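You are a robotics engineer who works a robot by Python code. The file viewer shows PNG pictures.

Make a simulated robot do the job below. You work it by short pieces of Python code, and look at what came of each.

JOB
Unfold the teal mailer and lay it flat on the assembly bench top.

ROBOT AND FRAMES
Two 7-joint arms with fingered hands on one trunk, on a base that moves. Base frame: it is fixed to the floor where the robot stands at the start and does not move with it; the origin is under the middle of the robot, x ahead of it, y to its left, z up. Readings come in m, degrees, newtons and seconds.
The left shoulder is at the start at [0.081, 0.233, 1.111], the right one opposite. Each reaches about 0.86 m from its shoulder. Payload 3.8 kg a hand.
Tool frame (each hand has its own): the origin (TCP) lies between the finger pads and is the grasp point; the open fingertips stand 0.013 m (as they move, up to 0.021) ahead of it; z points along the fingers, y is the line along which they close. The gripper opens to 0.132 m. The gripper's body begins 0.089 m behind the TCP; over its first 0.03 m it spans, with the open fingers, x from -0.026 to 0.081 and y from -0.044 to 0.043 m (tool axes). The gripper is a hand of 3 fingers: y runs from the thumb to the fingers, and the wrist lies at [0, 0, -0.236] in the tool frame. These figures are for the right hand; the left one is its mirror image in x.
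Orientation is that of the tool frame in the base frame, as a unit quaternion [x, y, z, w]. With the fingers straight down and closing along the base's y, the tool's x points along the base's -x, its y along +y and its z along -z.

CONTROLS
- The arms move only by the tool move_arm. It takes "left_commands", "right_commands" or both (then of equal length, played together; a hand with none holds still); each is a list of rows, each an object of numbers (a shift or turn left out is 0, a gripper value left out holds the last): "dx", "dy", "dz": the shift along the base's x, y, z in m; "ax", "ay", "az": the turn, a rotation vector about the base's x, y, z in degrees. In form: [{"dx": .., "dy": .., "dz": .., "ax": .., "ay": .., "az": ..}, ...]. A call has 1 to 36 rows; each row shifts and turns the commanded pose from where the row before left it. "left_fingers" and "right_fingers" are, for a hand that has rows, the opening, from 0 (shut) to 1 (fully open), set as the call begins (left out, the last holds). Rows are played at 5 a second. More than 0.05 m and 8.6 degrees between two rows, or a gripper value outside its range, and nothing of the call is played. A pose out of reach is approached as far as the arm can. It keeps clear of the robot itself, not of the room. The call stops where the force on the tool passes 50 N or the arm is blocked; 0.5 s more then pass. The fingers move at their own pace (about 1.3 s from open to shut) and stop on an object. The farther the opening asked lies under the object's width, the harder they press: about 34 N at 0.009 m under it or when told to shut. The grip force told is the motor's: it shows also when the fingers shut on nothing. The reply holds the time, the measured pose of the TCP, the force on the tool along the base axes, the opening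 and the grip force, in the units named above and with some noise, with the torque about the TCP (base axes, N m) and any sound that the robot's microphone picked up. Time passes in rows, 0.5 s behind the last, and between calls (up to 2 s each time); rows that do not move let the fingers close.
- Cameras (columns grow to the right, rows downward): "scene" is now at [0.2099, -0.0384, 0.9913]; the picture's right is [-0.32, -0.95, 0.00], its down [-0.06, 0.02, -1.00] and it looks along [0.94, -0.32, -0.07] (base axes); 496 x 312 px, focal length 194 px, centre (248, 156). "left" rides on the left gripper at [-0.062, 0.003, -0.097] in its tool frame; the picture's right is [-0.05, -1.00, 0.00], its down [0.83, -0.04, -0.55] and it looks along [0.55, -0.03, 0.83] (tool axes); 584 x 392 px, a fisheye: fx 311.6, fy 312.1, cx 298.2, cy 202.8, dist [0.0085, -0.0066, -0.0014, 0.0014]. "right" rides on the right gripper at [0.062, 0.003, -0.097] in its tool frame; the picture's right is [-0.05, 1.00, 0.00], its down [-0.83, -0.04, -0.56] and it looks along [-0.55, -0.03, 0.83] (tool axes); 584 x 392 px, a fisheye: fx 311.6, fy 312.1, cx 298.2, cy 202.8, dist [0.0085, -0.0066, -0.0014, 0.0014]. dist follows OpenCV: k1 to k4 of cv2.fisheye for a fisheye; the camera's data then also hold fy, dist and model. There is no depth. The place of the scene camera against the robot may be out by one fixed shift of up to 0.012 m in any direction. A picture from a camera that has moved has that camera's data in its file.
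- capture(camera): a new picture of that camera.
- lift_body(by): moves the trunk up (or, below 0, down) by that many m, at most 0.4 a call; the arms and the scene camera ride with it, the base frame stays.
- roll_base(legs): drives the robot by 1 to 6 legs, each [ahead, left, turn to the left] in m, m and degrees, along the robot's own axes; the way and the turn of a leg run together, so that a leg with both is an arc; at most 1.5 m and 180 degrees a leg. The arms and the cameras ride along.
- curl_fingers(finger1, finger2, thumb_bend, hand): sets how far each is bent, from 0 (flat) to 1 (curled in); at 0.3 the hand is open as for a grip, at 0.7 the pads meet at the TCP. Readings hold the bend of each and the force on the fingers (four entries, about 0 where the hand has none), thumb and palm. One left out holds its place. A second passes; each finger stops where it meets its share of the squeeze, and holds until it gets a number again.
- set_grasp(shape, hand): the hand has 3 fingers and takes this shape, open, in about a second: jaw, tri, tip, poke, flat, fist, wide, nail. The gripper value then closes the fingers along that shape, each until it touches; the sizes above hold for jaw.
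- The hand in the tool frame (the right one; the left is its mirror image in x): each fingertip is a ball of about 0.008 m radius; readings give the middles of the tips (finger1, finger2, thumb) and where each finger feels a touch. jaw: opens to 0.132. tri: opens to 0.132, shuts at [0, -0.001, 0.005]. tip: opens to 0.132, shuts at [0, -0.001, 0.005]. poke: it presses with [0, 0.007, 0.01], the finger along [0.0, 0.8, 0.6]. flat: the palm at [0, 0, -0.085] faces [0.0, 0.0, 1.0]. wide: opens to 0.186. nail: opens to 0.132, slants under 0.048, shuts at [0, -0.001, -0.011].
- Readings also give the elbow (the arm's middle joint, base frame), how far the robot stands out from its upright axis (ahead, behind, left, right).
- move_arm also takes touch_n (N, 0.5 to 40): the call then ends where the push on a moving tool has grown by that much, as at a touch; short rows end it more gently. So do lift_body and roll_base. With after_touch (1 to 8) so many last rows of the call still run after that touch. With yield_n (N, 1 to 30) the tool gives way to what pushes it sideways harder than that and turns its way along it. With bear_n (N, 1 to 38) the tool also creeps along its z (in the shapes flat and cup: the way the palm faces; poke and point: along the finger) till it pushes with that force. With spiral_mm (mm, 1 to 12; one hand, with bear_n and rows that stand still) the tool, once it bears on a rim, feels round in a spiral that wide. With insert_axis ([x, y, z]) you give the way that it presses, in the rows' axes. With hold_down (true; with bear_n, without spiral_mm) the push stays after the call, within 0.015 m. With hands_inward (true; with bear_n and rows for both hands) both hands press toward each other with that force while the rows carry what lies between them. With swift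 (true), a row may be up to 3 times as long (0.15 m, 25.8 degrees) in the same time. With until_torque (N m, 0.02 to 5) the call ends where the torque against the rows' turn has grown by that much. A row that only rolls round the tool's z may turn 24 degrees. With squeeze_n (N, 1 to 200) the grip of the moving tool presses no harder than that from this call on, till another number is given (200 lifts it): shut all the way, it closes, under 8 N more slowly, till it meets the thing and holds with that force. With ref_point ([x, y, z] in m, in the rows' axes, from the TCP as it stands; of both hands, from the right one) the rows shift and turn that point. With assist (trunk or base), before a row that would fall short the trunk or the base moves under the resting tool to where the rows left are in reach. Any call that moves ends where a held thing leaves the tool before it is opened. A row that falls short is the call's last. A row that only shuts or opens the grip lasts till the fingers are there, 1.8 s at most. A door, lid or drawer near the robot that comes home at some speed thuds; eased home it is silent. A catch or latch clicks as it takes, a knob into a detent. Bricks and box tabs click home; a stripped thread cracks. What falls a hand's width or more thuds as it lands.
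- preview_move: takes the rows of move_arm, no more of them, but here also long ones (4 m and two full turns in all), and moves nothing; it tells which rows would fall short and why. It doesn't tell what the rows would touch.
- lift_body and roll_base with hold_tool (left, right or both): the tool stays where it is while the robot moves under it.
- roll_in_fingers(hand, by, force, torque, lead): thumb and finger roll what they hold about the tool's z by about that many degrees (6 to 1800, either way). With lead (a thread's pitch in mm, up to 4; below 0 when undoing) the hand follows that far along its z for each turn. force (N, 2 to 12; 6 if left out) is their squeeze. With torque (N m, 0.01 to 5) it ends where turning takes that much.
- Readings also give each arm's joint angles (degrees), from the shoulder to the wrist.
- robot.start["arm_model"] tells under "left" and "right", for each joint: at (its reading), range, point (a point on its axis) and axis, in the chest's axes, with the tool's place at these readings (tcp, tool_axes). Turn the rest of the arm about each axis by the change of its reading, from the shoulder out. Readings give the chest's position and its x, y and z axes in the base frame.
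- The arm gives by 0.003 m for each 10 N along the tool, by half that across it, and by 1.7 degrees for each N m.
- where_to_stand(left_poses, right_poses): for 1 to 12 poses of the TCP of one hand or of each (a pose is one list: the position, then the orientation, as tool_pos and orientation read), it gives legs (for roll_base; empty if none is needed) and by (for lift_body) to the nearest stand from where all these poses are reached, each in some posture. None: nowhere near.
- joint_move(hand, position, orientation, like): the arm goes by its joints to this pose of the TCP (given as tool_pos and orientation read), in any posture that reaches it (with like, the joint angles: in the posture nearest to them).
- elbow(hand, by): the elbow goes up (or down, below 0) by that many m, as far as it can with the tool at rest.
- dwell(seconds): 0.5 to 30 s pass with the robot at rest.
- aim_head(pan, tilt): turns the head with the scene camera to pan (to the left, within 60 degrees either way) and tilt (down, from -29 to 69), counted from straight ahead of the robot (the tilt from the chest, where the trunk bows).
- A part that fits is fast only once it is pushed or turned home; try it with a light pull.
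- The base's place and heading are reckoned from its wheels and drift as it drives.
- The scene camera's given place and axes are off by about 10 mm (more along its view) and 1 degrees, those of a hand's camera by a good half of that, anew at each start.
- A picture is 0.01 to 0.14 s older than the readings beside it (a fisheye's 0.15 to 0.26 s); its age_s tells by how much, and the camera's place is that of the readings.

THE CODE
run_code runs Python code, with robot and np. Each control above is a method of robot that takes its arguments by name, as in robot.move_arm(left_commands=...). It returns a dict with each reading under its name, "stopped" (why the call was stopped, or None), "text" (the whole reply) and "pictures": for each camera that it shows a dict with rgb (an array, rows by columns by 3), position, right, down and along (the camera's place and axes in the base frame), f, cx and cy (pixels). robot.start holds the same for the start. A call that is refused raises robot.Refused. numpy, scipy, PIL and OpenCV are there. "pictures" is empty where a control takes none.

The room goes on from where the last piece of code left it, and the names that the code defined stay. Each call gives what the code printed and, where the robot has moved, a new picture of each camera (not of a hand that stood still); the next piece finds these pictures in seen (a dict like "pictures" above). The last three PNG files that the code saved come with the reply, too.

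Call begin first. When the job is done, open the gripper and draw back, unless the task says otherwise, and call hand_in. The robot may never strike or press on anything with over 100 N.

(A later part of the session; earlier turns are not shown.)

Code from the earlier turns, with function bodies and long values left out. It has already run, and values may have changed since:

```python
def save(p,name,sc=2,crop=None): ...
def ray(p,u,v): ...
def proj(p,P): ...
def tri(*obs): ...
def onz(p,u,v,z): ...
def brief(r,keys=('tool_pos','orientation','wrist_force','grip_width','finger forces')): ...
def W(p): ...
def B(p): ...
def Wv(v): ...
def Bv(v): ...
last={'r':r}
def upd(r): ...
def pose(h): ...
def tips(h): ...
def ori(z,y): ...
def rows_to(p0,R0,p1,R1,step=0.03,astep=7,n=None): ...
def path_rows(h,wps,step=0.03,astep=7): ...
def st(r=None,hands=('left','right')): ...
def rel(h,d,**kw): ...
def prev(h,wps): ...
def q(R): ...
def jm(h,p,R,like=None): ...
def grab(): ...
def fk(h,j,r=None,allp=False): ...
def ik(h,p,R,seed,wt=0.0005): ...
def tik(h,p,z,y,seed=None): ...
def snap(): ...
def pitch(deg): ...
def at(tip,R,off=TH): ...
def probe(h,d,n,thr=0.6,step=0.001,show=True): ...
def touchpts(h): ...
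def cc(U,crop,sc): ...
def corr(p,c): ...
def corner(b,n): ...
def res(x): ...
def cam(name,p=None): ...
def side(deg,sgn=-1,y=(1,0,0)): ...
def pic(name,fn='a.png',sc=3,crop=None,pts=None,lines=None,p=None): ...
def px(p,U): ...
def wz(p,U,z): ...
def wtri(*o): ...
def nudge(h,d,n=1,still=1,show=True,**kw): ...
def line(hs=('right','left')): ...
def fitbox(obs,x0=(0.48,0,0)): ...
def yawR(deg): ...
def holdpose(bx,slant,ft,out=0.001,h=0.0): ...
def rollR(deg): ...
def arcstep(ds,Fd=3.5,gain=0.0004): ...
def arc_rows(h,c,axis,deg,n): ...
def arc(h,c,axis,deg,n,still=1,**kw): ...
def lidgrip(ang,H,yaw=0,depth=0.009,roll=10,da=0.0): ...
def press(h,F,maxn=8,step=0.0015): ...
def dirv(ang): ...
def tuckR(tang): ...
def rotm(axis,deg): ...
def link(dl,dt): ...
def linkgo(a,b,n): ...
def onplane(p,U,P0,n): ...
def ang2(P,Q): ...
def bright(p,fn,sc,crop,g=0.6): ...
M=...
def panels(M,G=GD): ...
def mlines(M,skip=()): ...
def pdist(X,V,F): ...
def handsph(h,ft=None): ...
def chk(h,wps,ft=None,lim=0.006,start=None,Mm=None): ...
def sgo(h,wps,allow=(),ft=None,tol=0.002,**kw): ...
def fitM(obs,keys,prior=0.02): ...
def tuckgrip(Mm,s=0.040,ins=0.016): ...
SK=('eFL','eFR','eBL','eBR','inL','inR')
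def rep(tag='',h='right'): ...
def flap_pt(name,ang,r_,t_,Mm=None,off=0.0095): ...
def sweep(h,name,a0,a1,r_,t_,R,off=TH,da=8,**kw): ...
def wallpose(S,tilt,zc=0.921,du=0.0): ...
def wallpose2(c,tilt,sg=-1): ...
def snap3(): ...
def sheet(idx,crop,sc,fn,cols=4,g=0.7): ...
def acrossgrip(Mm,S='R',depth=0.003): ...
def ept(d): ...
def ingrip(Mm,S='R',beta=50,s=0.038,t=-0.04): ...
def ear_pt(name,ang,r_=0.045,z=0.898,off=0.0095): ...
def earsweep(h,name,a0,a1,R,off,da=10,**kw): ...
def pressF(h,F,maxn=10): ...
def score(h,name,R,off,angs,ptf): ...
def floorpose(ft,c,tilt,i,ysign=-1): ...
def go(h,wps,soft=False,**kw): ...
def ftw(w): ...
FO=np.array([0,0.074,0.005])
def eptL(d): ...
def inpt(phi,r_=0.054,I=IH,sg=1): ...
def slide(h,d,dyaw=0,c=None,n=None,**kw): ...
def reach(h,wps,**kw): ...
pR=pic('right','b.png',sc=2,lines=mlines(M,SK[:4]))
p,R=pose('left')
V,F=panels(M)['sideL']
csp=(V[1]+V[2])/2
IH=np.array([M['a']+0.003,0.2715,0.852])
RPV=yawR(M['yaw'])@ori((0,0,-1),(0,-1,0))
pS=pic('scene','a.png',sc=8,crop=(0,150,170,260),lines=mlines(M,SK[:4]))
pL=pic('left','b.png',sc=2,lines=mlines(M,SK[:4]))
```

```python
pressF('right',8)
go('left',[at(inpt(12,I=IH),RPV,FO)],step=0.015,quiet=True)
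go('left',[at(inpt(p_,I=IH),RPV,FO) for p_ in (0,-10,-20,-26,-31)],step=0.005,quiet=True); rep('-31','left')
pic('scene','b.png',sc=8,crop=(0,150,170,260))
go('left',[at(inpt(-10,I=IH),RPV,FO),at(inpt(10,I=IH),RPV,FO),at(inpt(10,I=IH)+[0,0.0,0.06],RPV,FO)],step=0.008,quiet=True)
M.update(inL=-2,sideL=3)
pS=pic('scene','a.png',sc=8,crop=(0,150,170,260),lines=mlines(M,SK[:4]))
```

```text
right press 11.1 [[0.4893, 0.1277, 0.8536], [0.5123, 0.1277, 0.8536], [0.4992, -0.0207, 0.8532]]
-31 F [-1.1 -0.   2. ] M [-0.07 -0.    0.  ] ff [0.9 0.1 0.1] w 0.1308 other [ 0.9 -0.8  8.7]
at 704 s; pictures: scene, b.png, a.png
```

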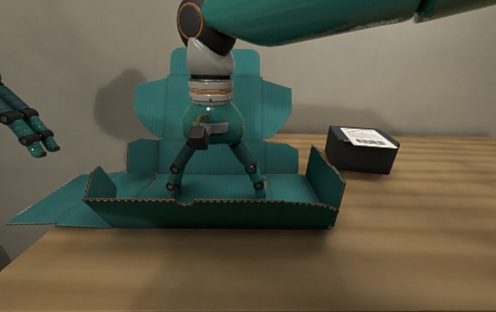

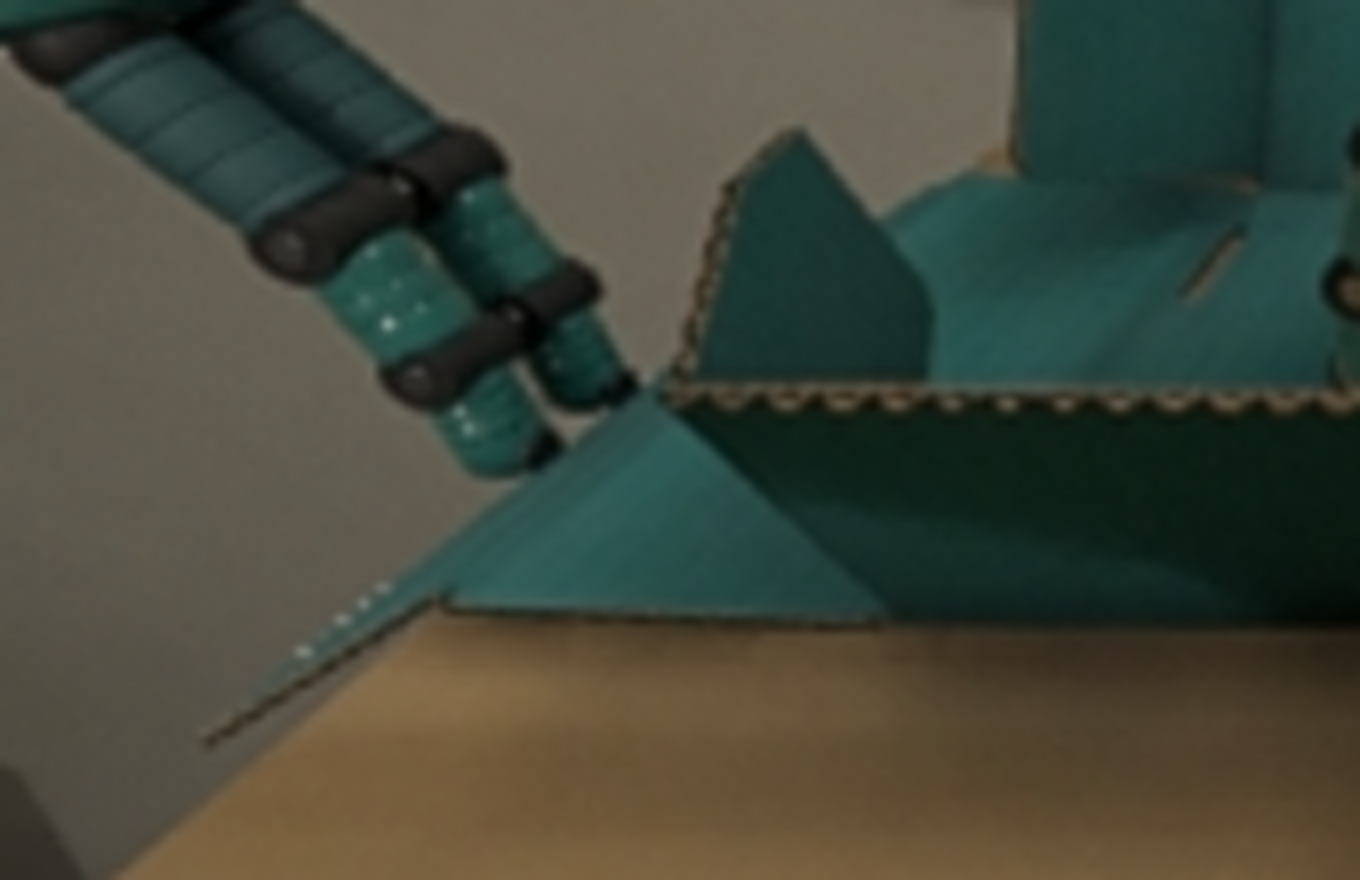

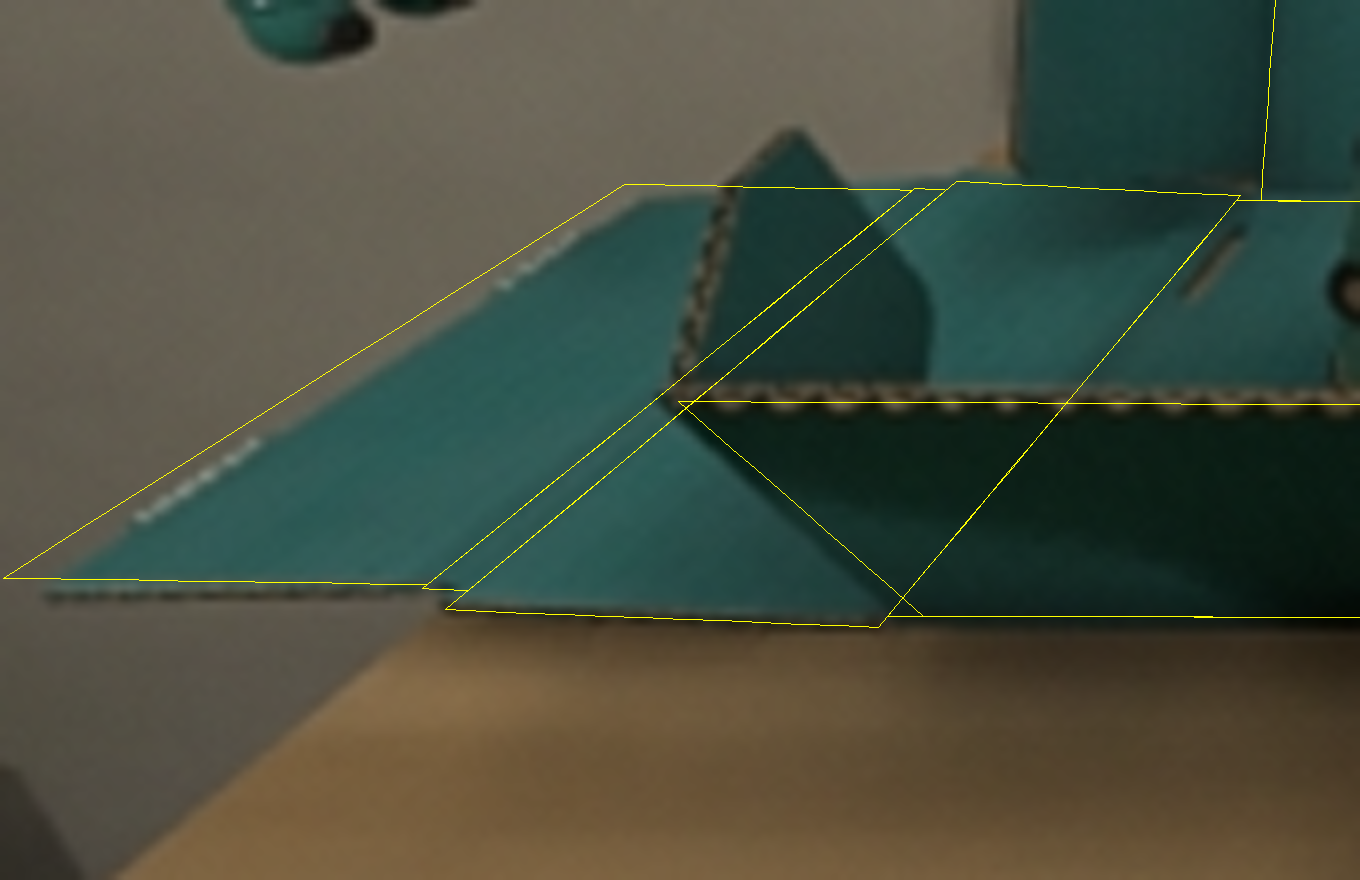

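```python
M.update(inL=-5,sideL=3); print(M)
slide('right',(-0.022,-0.004)); pressF('right',8)
FOf=np.array([-0.012,0.074,0.005]); FOb=np.array([0.012,0.074,0.005]); ftLo=ftw(1.0)
def pushwps(name,angs,r_,t_,R,off,o=0.0098): return [at(flap_pt(name,a,r_,t_,off=o),R,off) for a in angs]
def chkflap(h,name,angs,r_,t_,R,off,ft,lim=0.012):
    for a in angs:
        w=at(flap_pt(name,a,r_,t_,off=0.0098),R,off); c=chk(h,[w],ft=ft,start=w,lim=lim,Mm=dict(M,**{name:a})); print(a,c)
chkflap('left','front',(70,50,30,10,0),0.058,-0.07,RPV,FOf,ftLo)
s=flap_pt('front',82,0.058,-0.07,off=0.0098)
p,R=pose('left')
wps=[((p[0],p[1],1.0),RPV),at((s[0],s[1],0.99),RPV,FOf),at(s,RPV,FOf)]
print(chk('left',wps,lim=0.015)); reach('left',wps+pushwps('front',(40,0),0.058,-0.07,RPV,FOf))
sgo('left',wps,quiet=True,step=0.02)
pS=pic('scene','a.png',sc=3,lines=mlines(M,('eFR','eBR'))); pL=pic('left','b.png',sc=2,lines=mlines(M,('eFR','eBR')))
```

```text
{'a': np.float64(0.4979), 'l': np.float64(0.0784), 'yaw': 0.85, 'front': 67.8245, 'back': 57.4655, 'lid': 1.7614, 'tuck': 1.9782, 'dustL': 2.5772, 'dustR': -0.7048, 'sideL': 3, 'sideR': 8, 'spL': 0, 'spR': 2.2224, 'inL': -5, 'inR': 87.3237, 'eFL': 70, 'eFR': -10, 'eBL': 62, 'eBR': -5, 'z': 0.8515}
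slide F [3.6 1.7 9.1] M [-0.19 -0.06  0.08] ff [1.4 1.8 6.1] w 0.1314 other [ 0.8 -0.3  0.2]   
right press 9.2 [[0.4672, 0.1251, 0.8529], [0.4902, 0.125, 0.8519], [0.4776, -0.0244, 0.8523]]
70 {'front': (0.0003, 'tip0', 'wp0 1.00')}
50 {'front': (0.0003, 'tip0', 'wp0 1.00')}
30 {'front': (0.0003, 'tip0', 'wp0 1.00')}
10 {'front': (0.0003, 'tip0', 'wp0 1.00')}
0 {'front': (0.0003, 'tip0', 'wp0 1.00'), 'bench': (0.0033, 'tip0', 'wp0 1.00')}
{'front': (0.0139, 'tip0', 'wp2 1.00')}
at 710 s; pictures: scene, right, left, a.png, b.png
```

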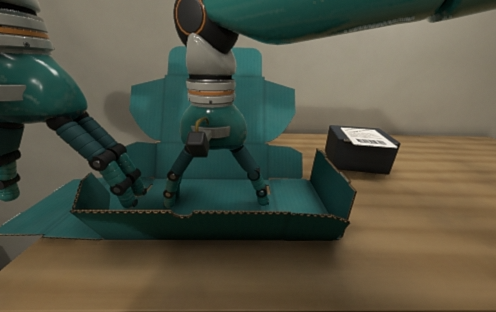

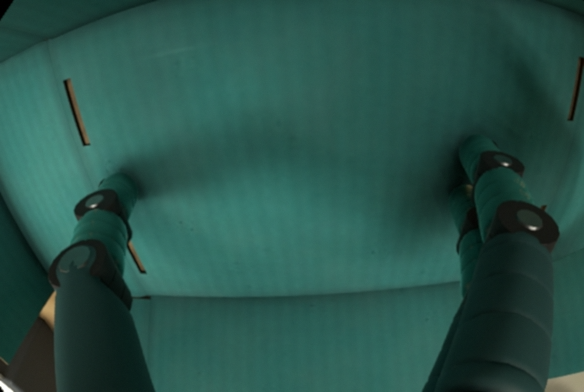

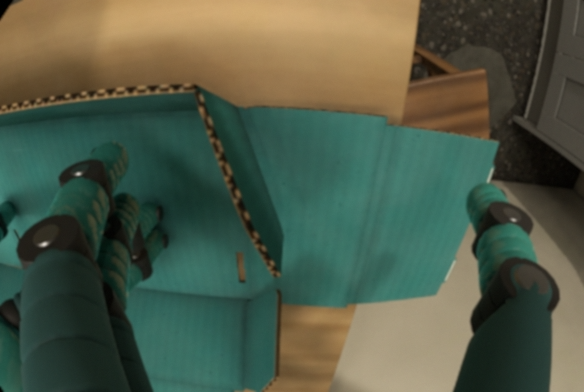

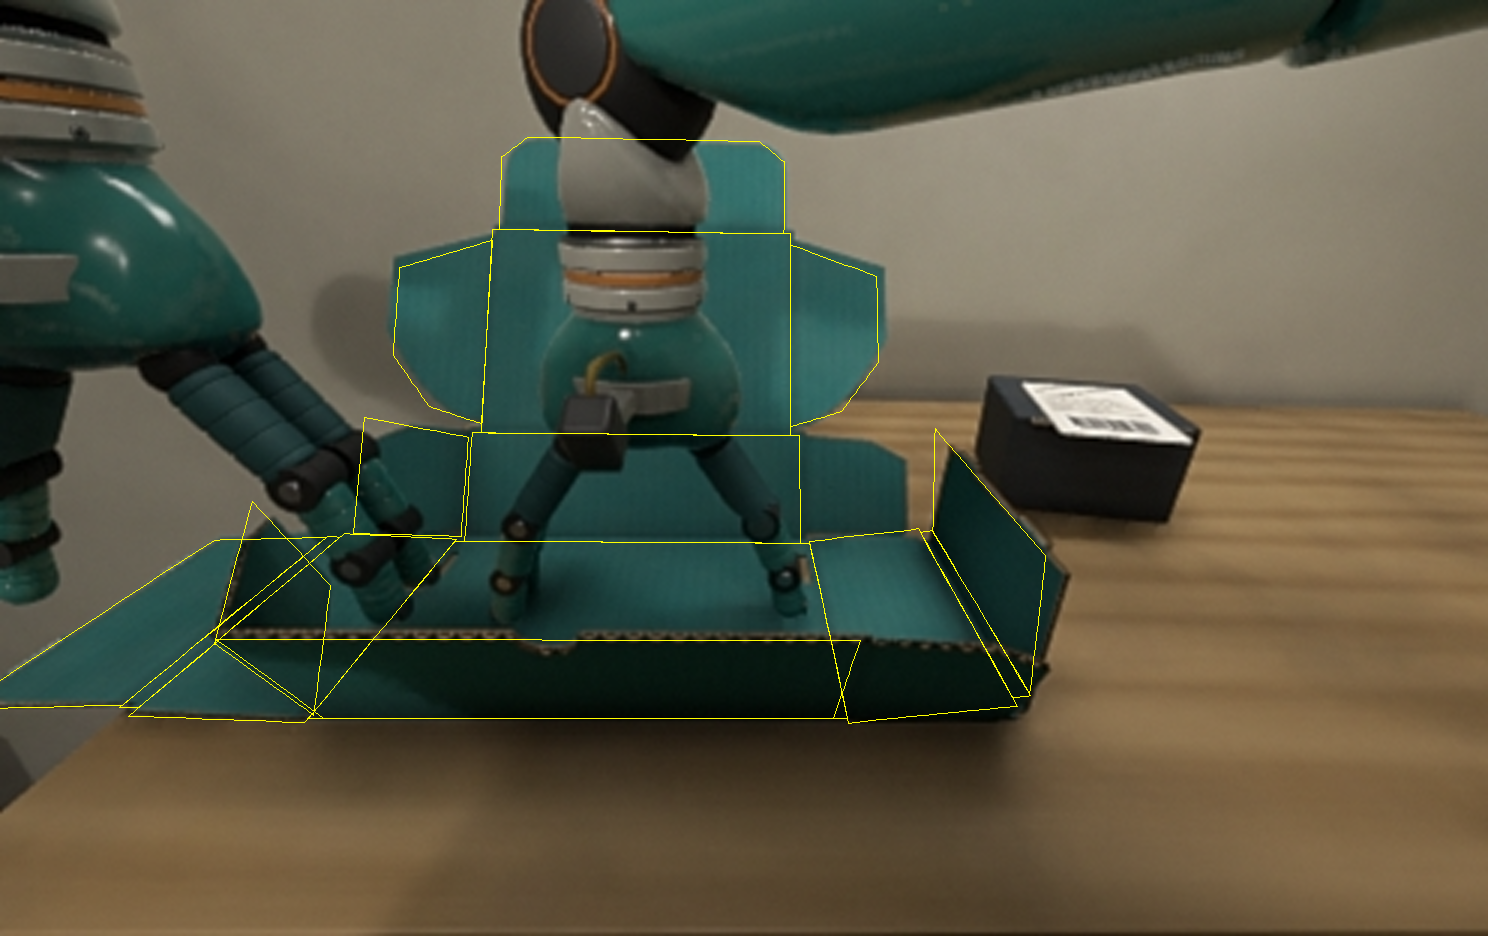

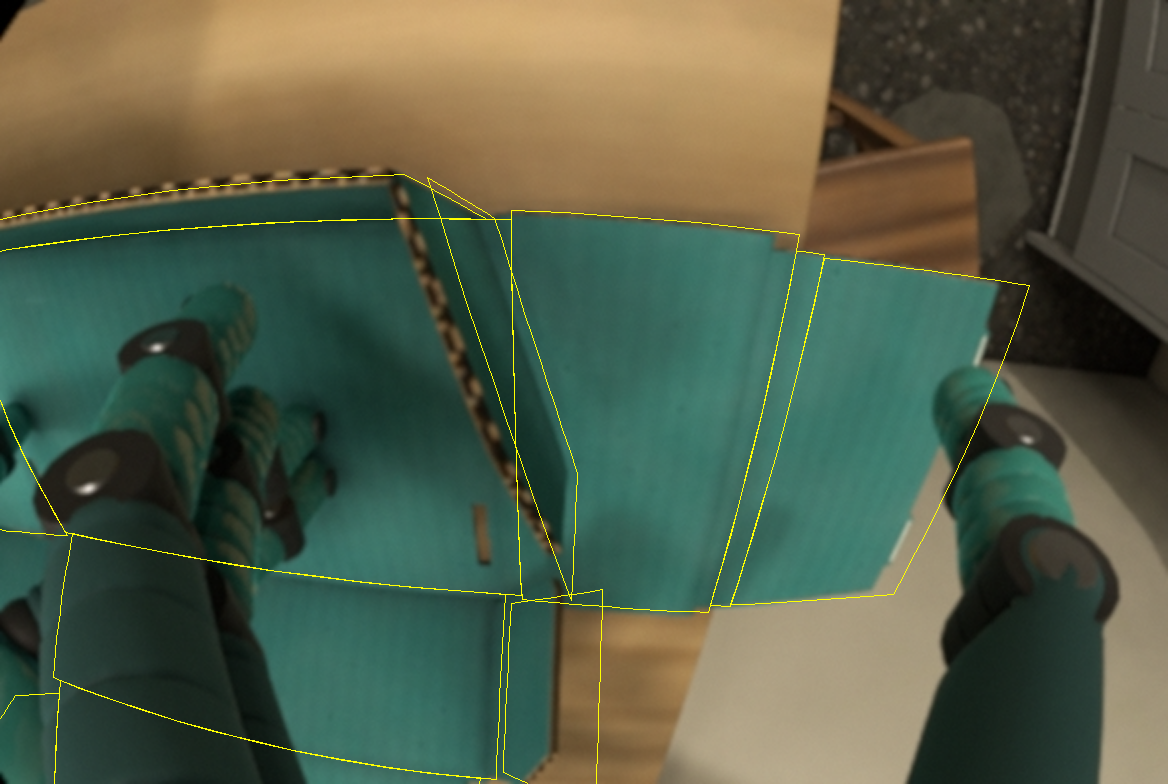

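```python
FR=[]
for a in (65,52,40,28,16,8,3):
    go('left',pushwps('front',(a,),0.058,-0.07,RPV,FOf),step=0.006,quiet=True); rep(str(a),'left'); snap3()
    if max(last['r']['left_finger forces'])>6: break
probe('left',(0,0,-1),7,thr=3.0,step=0.001,show=False); rep('down','left'); print(touchpts('left')); snap3()
sheet(0,(0,120,400,312),0.9,'a.png',cols=4)
```

```text
65 F [ 0.1  0.3 -0.2] M [-0.04 -0.02  0.03] ff [0.4 0.  0. ] w 0.1316 other [ 2.  -0.8  9.8]   
52 F [1.8 0.5 1. ] M [-0.03 -0.02  0.07] ff [1.4 0.1 0. ] w 0.1315 other [2.  0.3 9.3]   
40 F [ 2.3 -0.   0.8] M [-0.07 -0.04  0.14] ff [1.6 0.  0. ] w 0.1315 other [ 1.1  0.  10.2]   
28 F [ 1.6 -0.4  0.9] M [-0.08  0.    0.08] ff [1.5 0.  0. ] w 0.1315 other [ 0.6  0.5 10.6]   
16 F [1.5 0.9 1.1] M [-0.08  0.    0.08] ff [1.7 0.1 0.1] w 0.1311 other [1.5 0.7 9.6]   
8 F [ 0.6 -0.3  2.6] M [-0.12  0.03  0.06] ff [1.8 0.  0.1] w 0.1316 other [0.8 0.6 9.5]   
3 F [1.7 1.3 2. ] M [-0.15 -0.    0.06] ff [1.7 0.  0. ] w 0.1313 other [ 0.2 -0.3  8.8]   
down F [ 0.2 -0.3  2.8] M [-0.22 -0.01 -0.04] ff [1.1 1.9 0.1] w 0.1311 other [ 1.5 -0.6 10.1]   
[[0.3464, 0.1409, 0.8535], [0.368, 0.1415, 0.8534], None]
at 721 s; pictures: scene, left, a.png
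```

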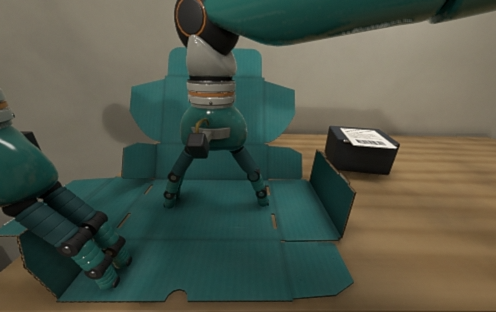

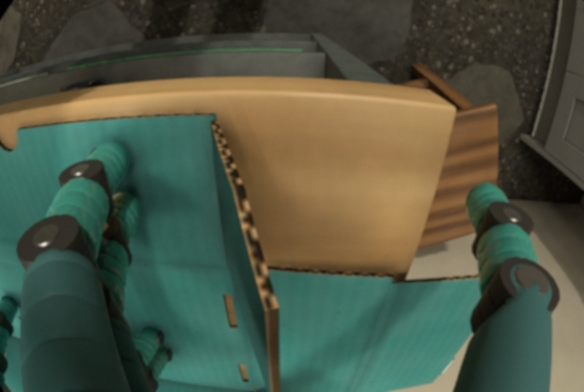

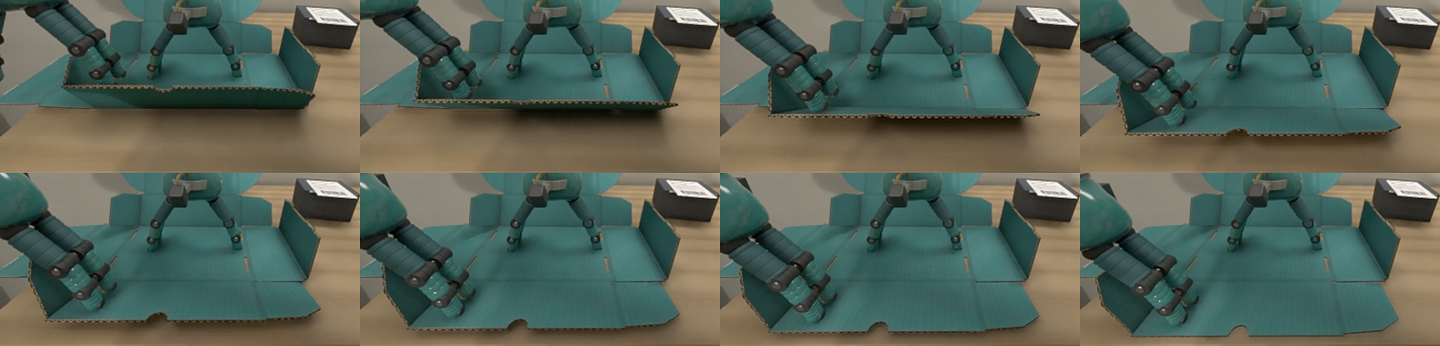

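```python
pL0=cam('left'); pic('left','c.png',sc=2,p=pL0)
print('front edge',[wz(pL0,U,0.85) for U in [(300,189),(600,196),(800,205),(908,218)]])
p,R=pose('left')
go('left',[(p+[0.004,0,0.03],R),(p+[0.01,0.0,0.125],R)],quiet=True,step=0.012)
M.update(front=13)
chkflap('left','back',(58,40,20,0),0.058,0.075,RPV,FOb,ftLo)
s=flap_pt('back',72,0.058,0.075,off=0.0098)
wps=[at((0.48,s[1]+0.01,0.99),RPV,FOb),at((s[0]-0.015,s[1],0.96),RPV,FOb),at(s,RPV,FOb)]
print(chk('left',wps,lim=0.015)); reach('left',wps+pushwps('back',(30,0),0.058,0.075,RPV,FOb))
sgo('left',wps,quiet=True,step=0.02)
pS=pic('scene','a.png',sc=3,lines=mlines(M)); pL=pic('left','b.png',sc=2,lines=mlines(M))
```

```text
front edge [array([0.3219, 0.1562, 0.85  ]), array([0.323 , 0.2102, 0.85  ]), array([0.3213, 0.2447, 0.85  ]), array([0.3207, 0.2661, 0.85  ])]
58 {'back': (0.0003, 'tip1', 'wp0 1.00'), 'lid': (0.006, 'f1.2', 'wp0 1.00')}
40 {'back': (0.0003, 'tip1', 'wp0 1.00'), 'lid': (0.008, 'tip1', 'wp0 1.00')}
20 {'back': (0.0003, 'tip1', 'wp0 1.00'), 'lid': (0.008, 'tip1', 'wp0 1.00')}
0 {'back': (0.0003, 'tip0', 'wp0 1.00'), 'lid': (0.008, 'tip1', 'wp0 1.00'), 'bench': (0.0033, 'tip0', 'wp0 1.00')}
{'back': (0.0141, 'tip1', 'wp2 1.00')}
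at 727 s; pictures: scene, left, c.png, a.png, b.png
```

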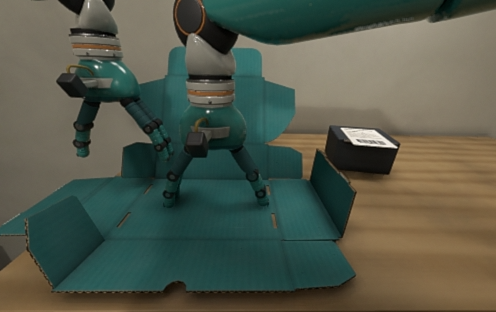

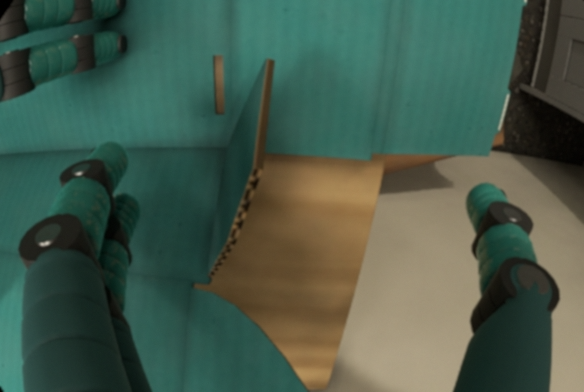

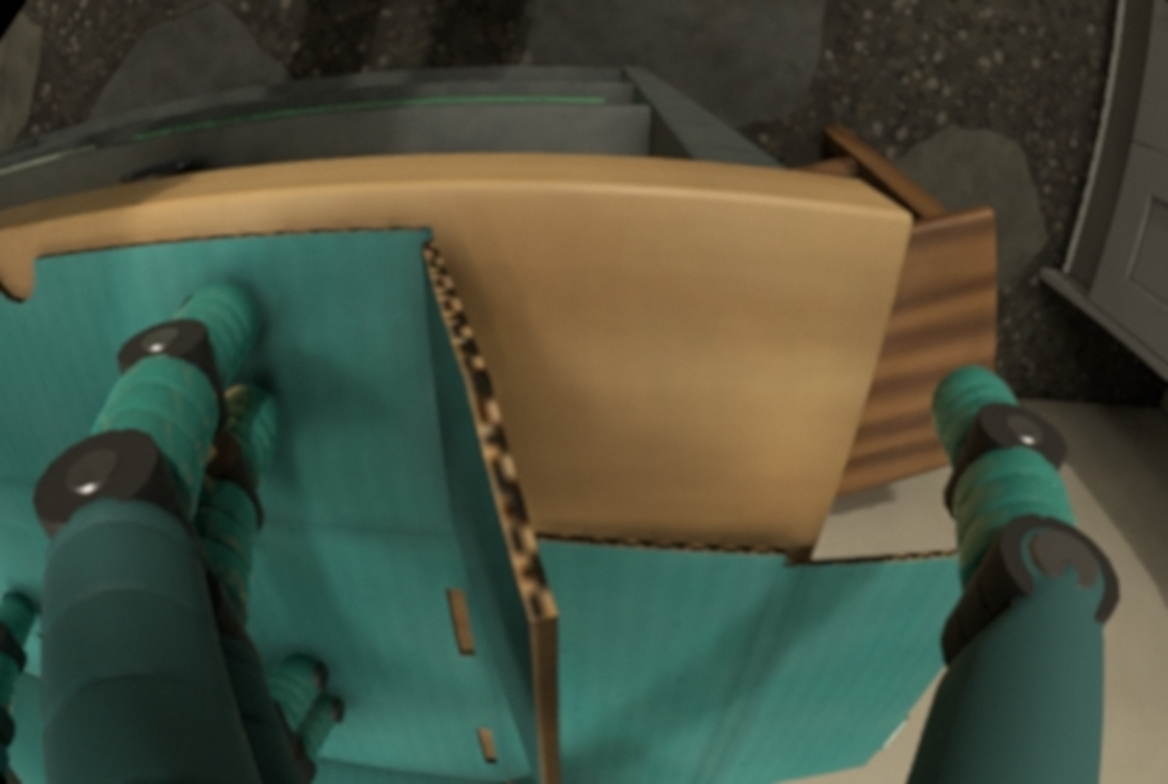

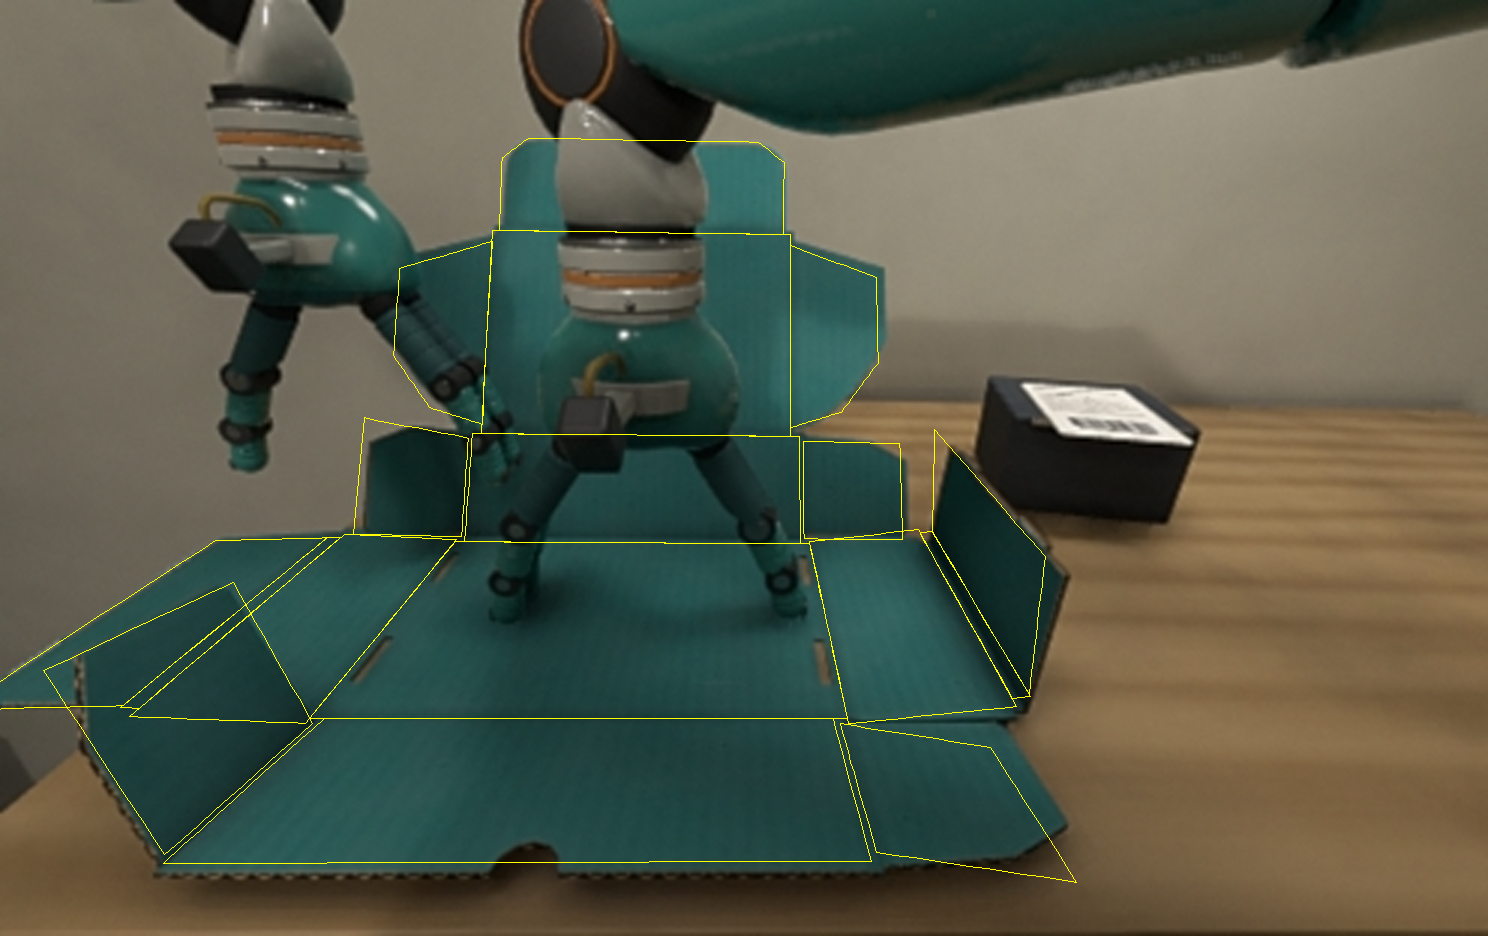

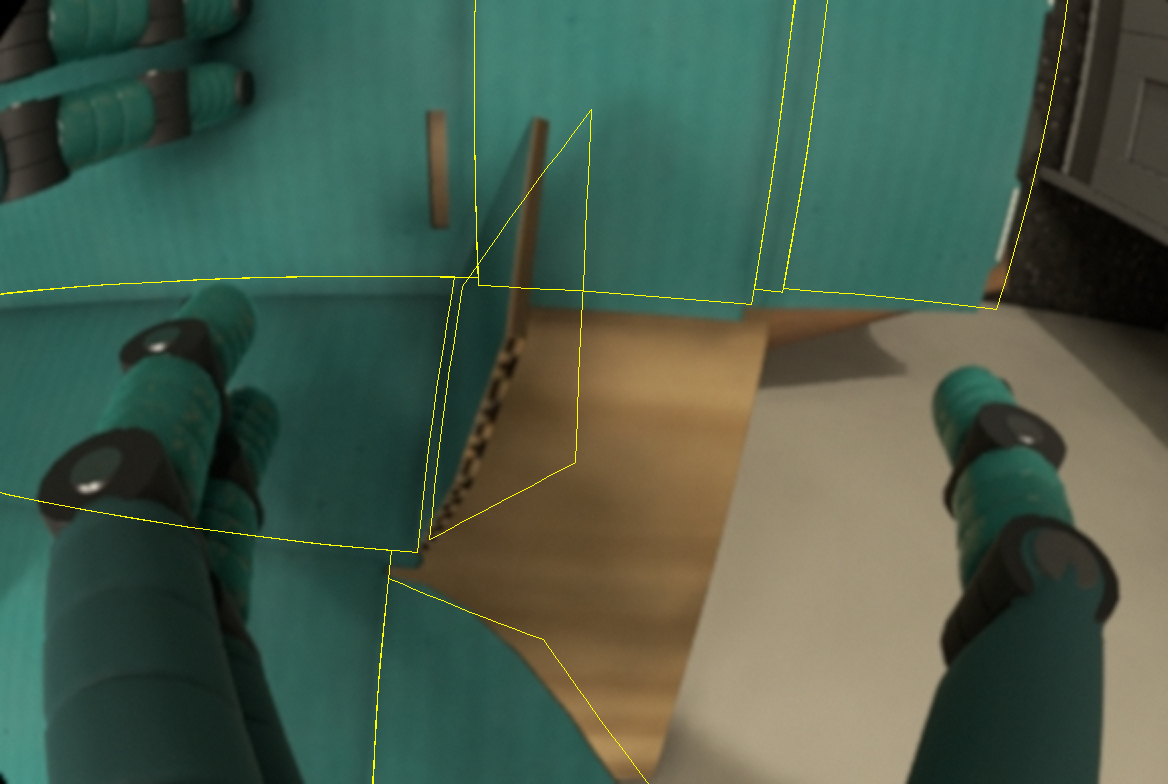

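```python
M.update(front=9,eFR=6,eFL=73,eBL=72)
FR=[]
for a in (56,46,36,26,17,9,3):
    go('left',pushwps('back',(a,),0.058,0.075,RPV,FOb),step=0.004,quiet=True); rep(str(a),'left'); snap3()
    if max(last['r']['left_finger forces'])>6: break
probe('left',(0,0,-1),7,thr=3.0,step=0.001,show=False); rep('down','left'); print(touchpts('left')); snap3()
sheet(0,(60,30,400,230),1.05,'a.png',cols=4)
```

```text
56 F [-0.3 -0.5  0.6] M [-0.02  0.02  0.  ] ff [0.1 0.1 0.1] w 0.1316 other [0.6 0.3 9.5]   
46 F [-0.7  0.7  0.6] M [-0.03 -0.01 -0.07] ff [0.  1.1 0. ] w 0.1316 other [-0.1 -1.1  9.1]   
36 F [-1.4 -0.3  0.9] M [-0.07  0.02 -0.04] ff [0.1 1.3 0. ] w 0.1317 other [ 0.7  0.1 10.5]   
26 F [-1.5 -0.4  0.5] M [-0.05 -0.01 -0.05] ff [0.1 0.9 0. ] w 0.1312 other [ 0.8  0.1 10.1]   
17 F [-0.3 -0.4  1. ] M [-0.03 -0.01  0.03] ff [0.1 0.7 0. ] w 0.1316 other [ 0.2 -1.3  9.6]   
9 F [-1.4  0.4  1.7] M [-0.07 -0.    0.01] ff [0.  1.  0.1] w 0.1317 other [ 1.2 -0.2 10.6]   
3 F [-0.9  0.1  0.4] M [-0.03  0.01 -0.05] ff [0.1 0.6 0. ] w 0.1316 other [1.3 0.4 9.8]   
down F [-0.   0.1  5.3] M [-0.31 -0.03  0.03] ff [2.9 1.7 0.1] w 0.1318 other [ 1.3  0.7 10.8]   
[[0.5799, 0.1518, 0.8516], [0.6033, 0.1512, 0.8529], None]
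at 739 s; pictures: scene, left, a.png
```

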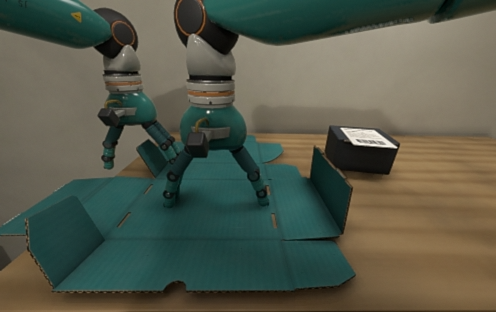

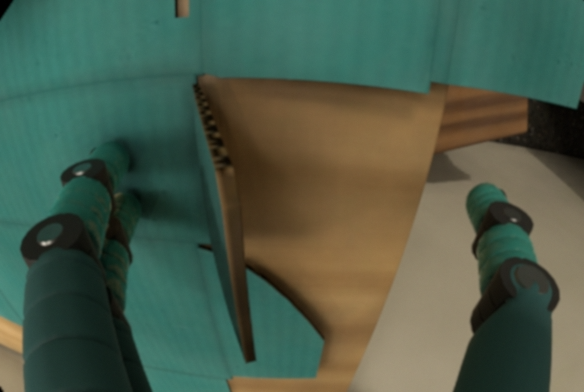

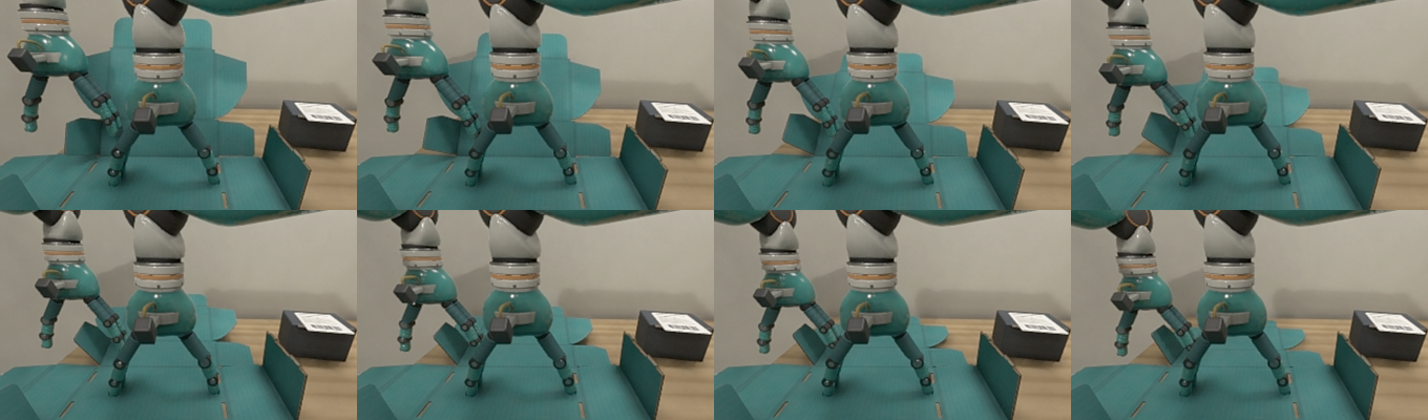

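```python
p,R=pose('left')
go('left',[(p+[0,0,0.03],R),(p+[0,0.0,0.115],R),((0.50,0.272,0.985),R)],quiet=True,step=0.015)
M.update(back=2)
pS=pic('scene','c.png',sc=3,lines=mlines(M))
reach('right',[(pose('right')[0]+[0,0.088,0],None)])
pressF('right',7)
slide('right',(0,0.084)); pressF('right',8)
pS=pic('scene','a.png',sc=3,lines=mlines(M)); pL=pic('left','b.png',sc=2,lines=mlines(M)); print(last['r']['right_joint angles'])
```

```text
right press 9.5 [[0.4679, 0.1259, 0.8532], [0.4909, 0.1249, 0.8528], [0.477, -0.0235, 0.8529]]
slide F [-0.8 -3.   8.3] M [-0.1 -0.   0. ] ff [1.4 2.5 4.5] w 0.1318 other [-0.6 -0.4  0.5]   
right press 9.5 [[0.4679, 0.2092, 0.8539], [0.4904, 0.2076, 0.8544], [0.4763, 0.0584, 0.8537]]
[94.1, 2.4, -77.3, 49.0, 85.0, -82.1, -24.0]
at 747 s; pictures: scene, right, left, c.png, a.png, b.png
```

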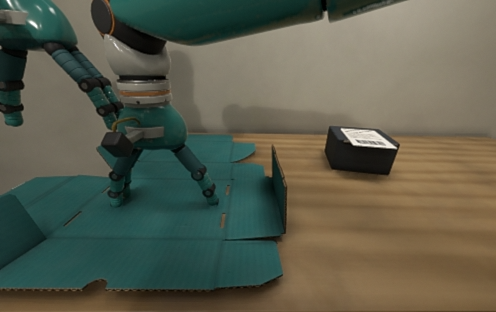

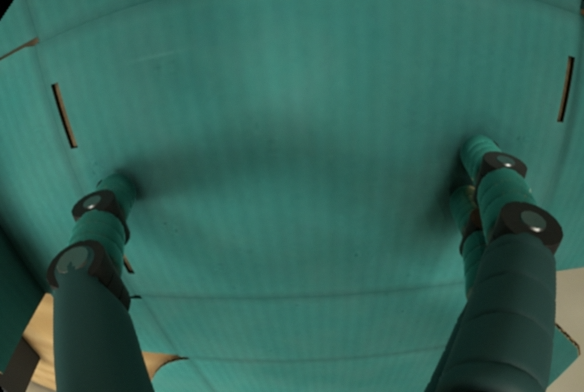

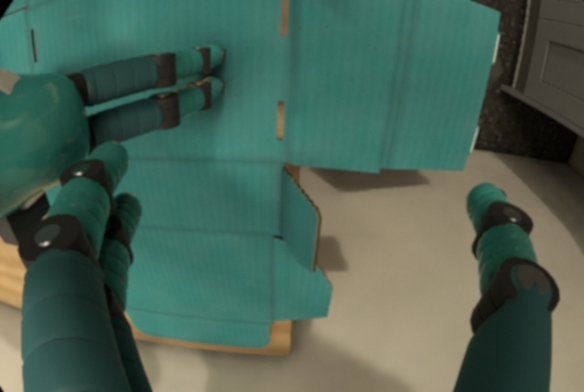

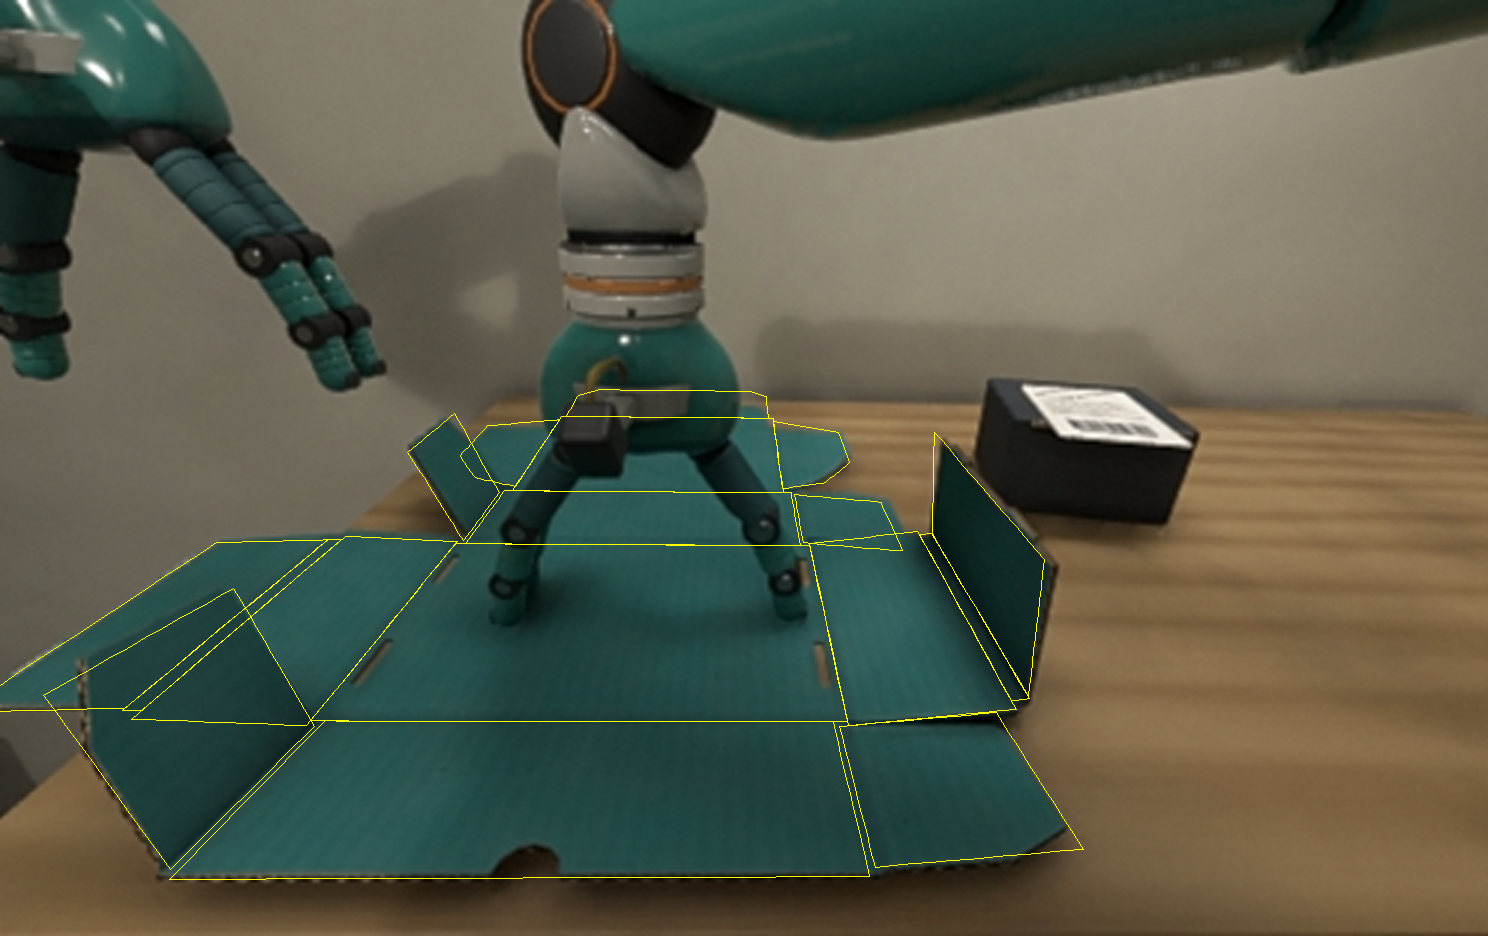

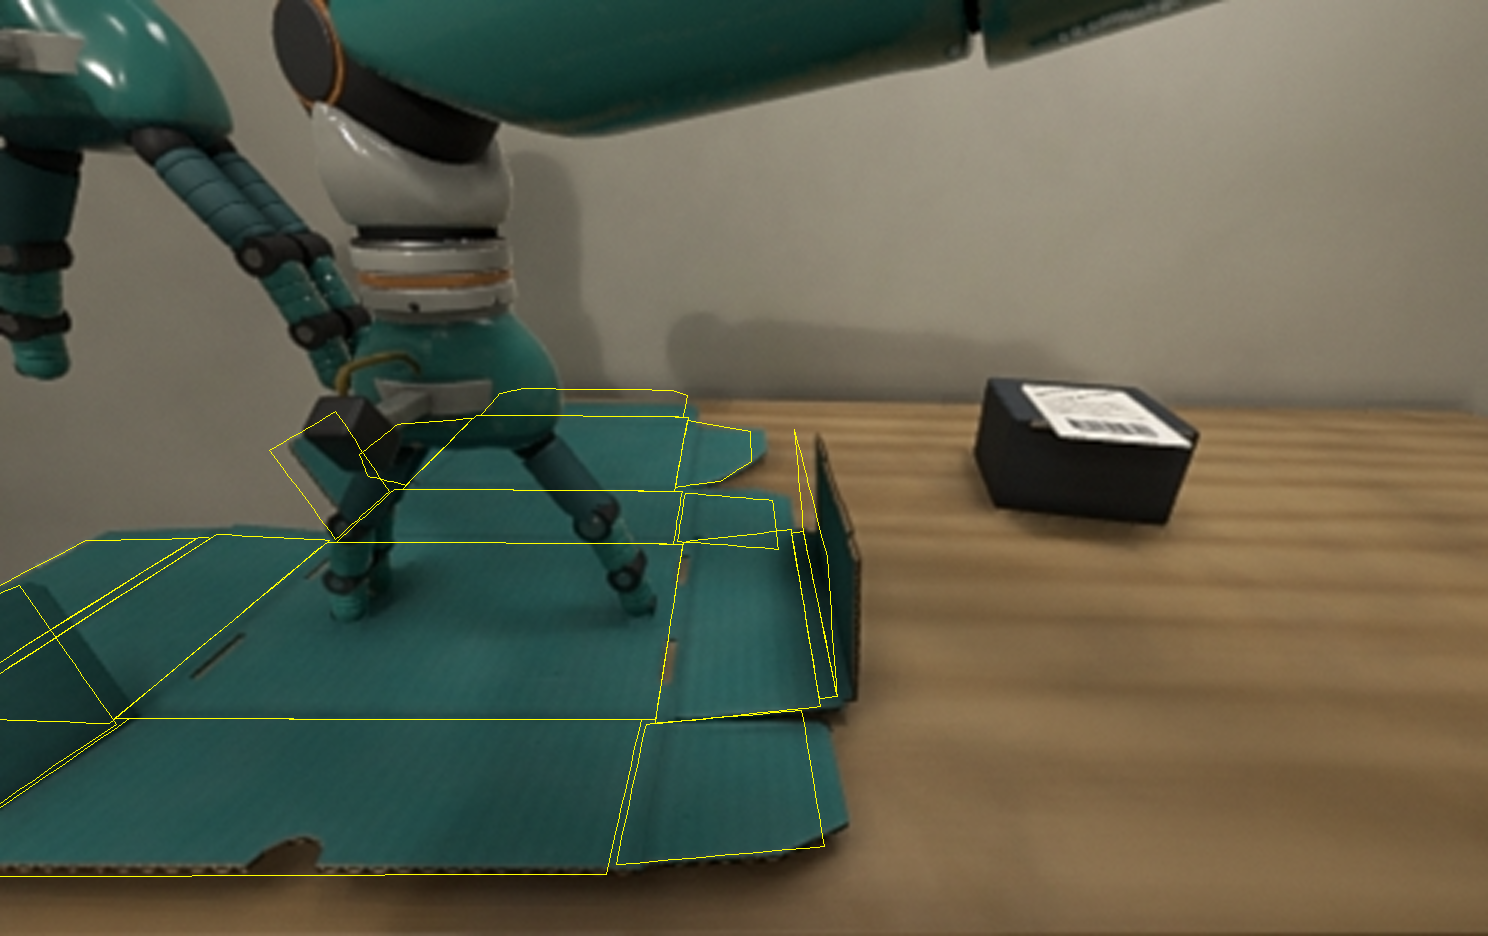

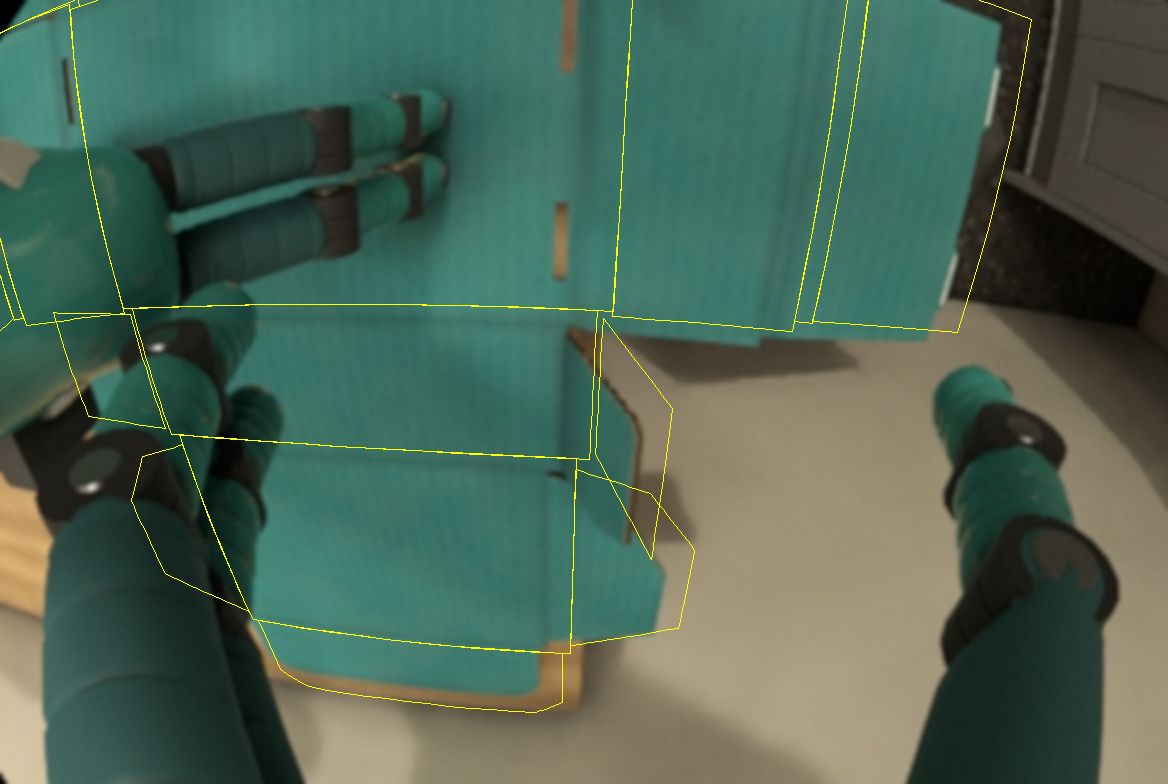

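```python
M.update(back=0.5,lid=0,tuck=0)
fitM([(pL,'sideL',1,(757,346)),(pL,'inL',1,(926,340)),(pL,'inL',2,(1000,23)),(pL,'base',(1,2),(400,322)),(pL,'base',(2,3),(590,100)),(pL,'tuck',(4,5),(539,660))],['a','l','yaw'])
go('left',[((0.50,0.30,0.99),RPV)],quiet=True)
pressF('right',10)
slide('right',(0,0.012)); pressF('right',8)
pS=pic('scene','a.png',sc=3,lines=mlines(M)); pL=pic('left','b.png',sc=2,lines=mlines(M))
```

```text
{'a': 0.4828, 'l': 0.1447, 'yaw': 0.8651} res [-0.1 -1.   1.   1.4  0.8  1.1  1.1  2.1 -1.5]
right press 11.0 [[0.4689, 0.2087, 0.8529], [0.4916, 0.2092, 0.8531], [0.4788, 0.0595, 0.8521]]
slide F [-0.2 -5.6 13. ] M [0.02 0.   0.02] ff [4.5 2.3 5.7] w 0.1317 other [-0.1  0.2 -0.5]   
right press 12.6 [[0.4692, 0.2181, 0.8528], [0.4918, 0.2184, 0.8518], [0.4775, 0.068, 0.8514]]
at 752 s; pictures: scene, right, left, a.png, b.png
```

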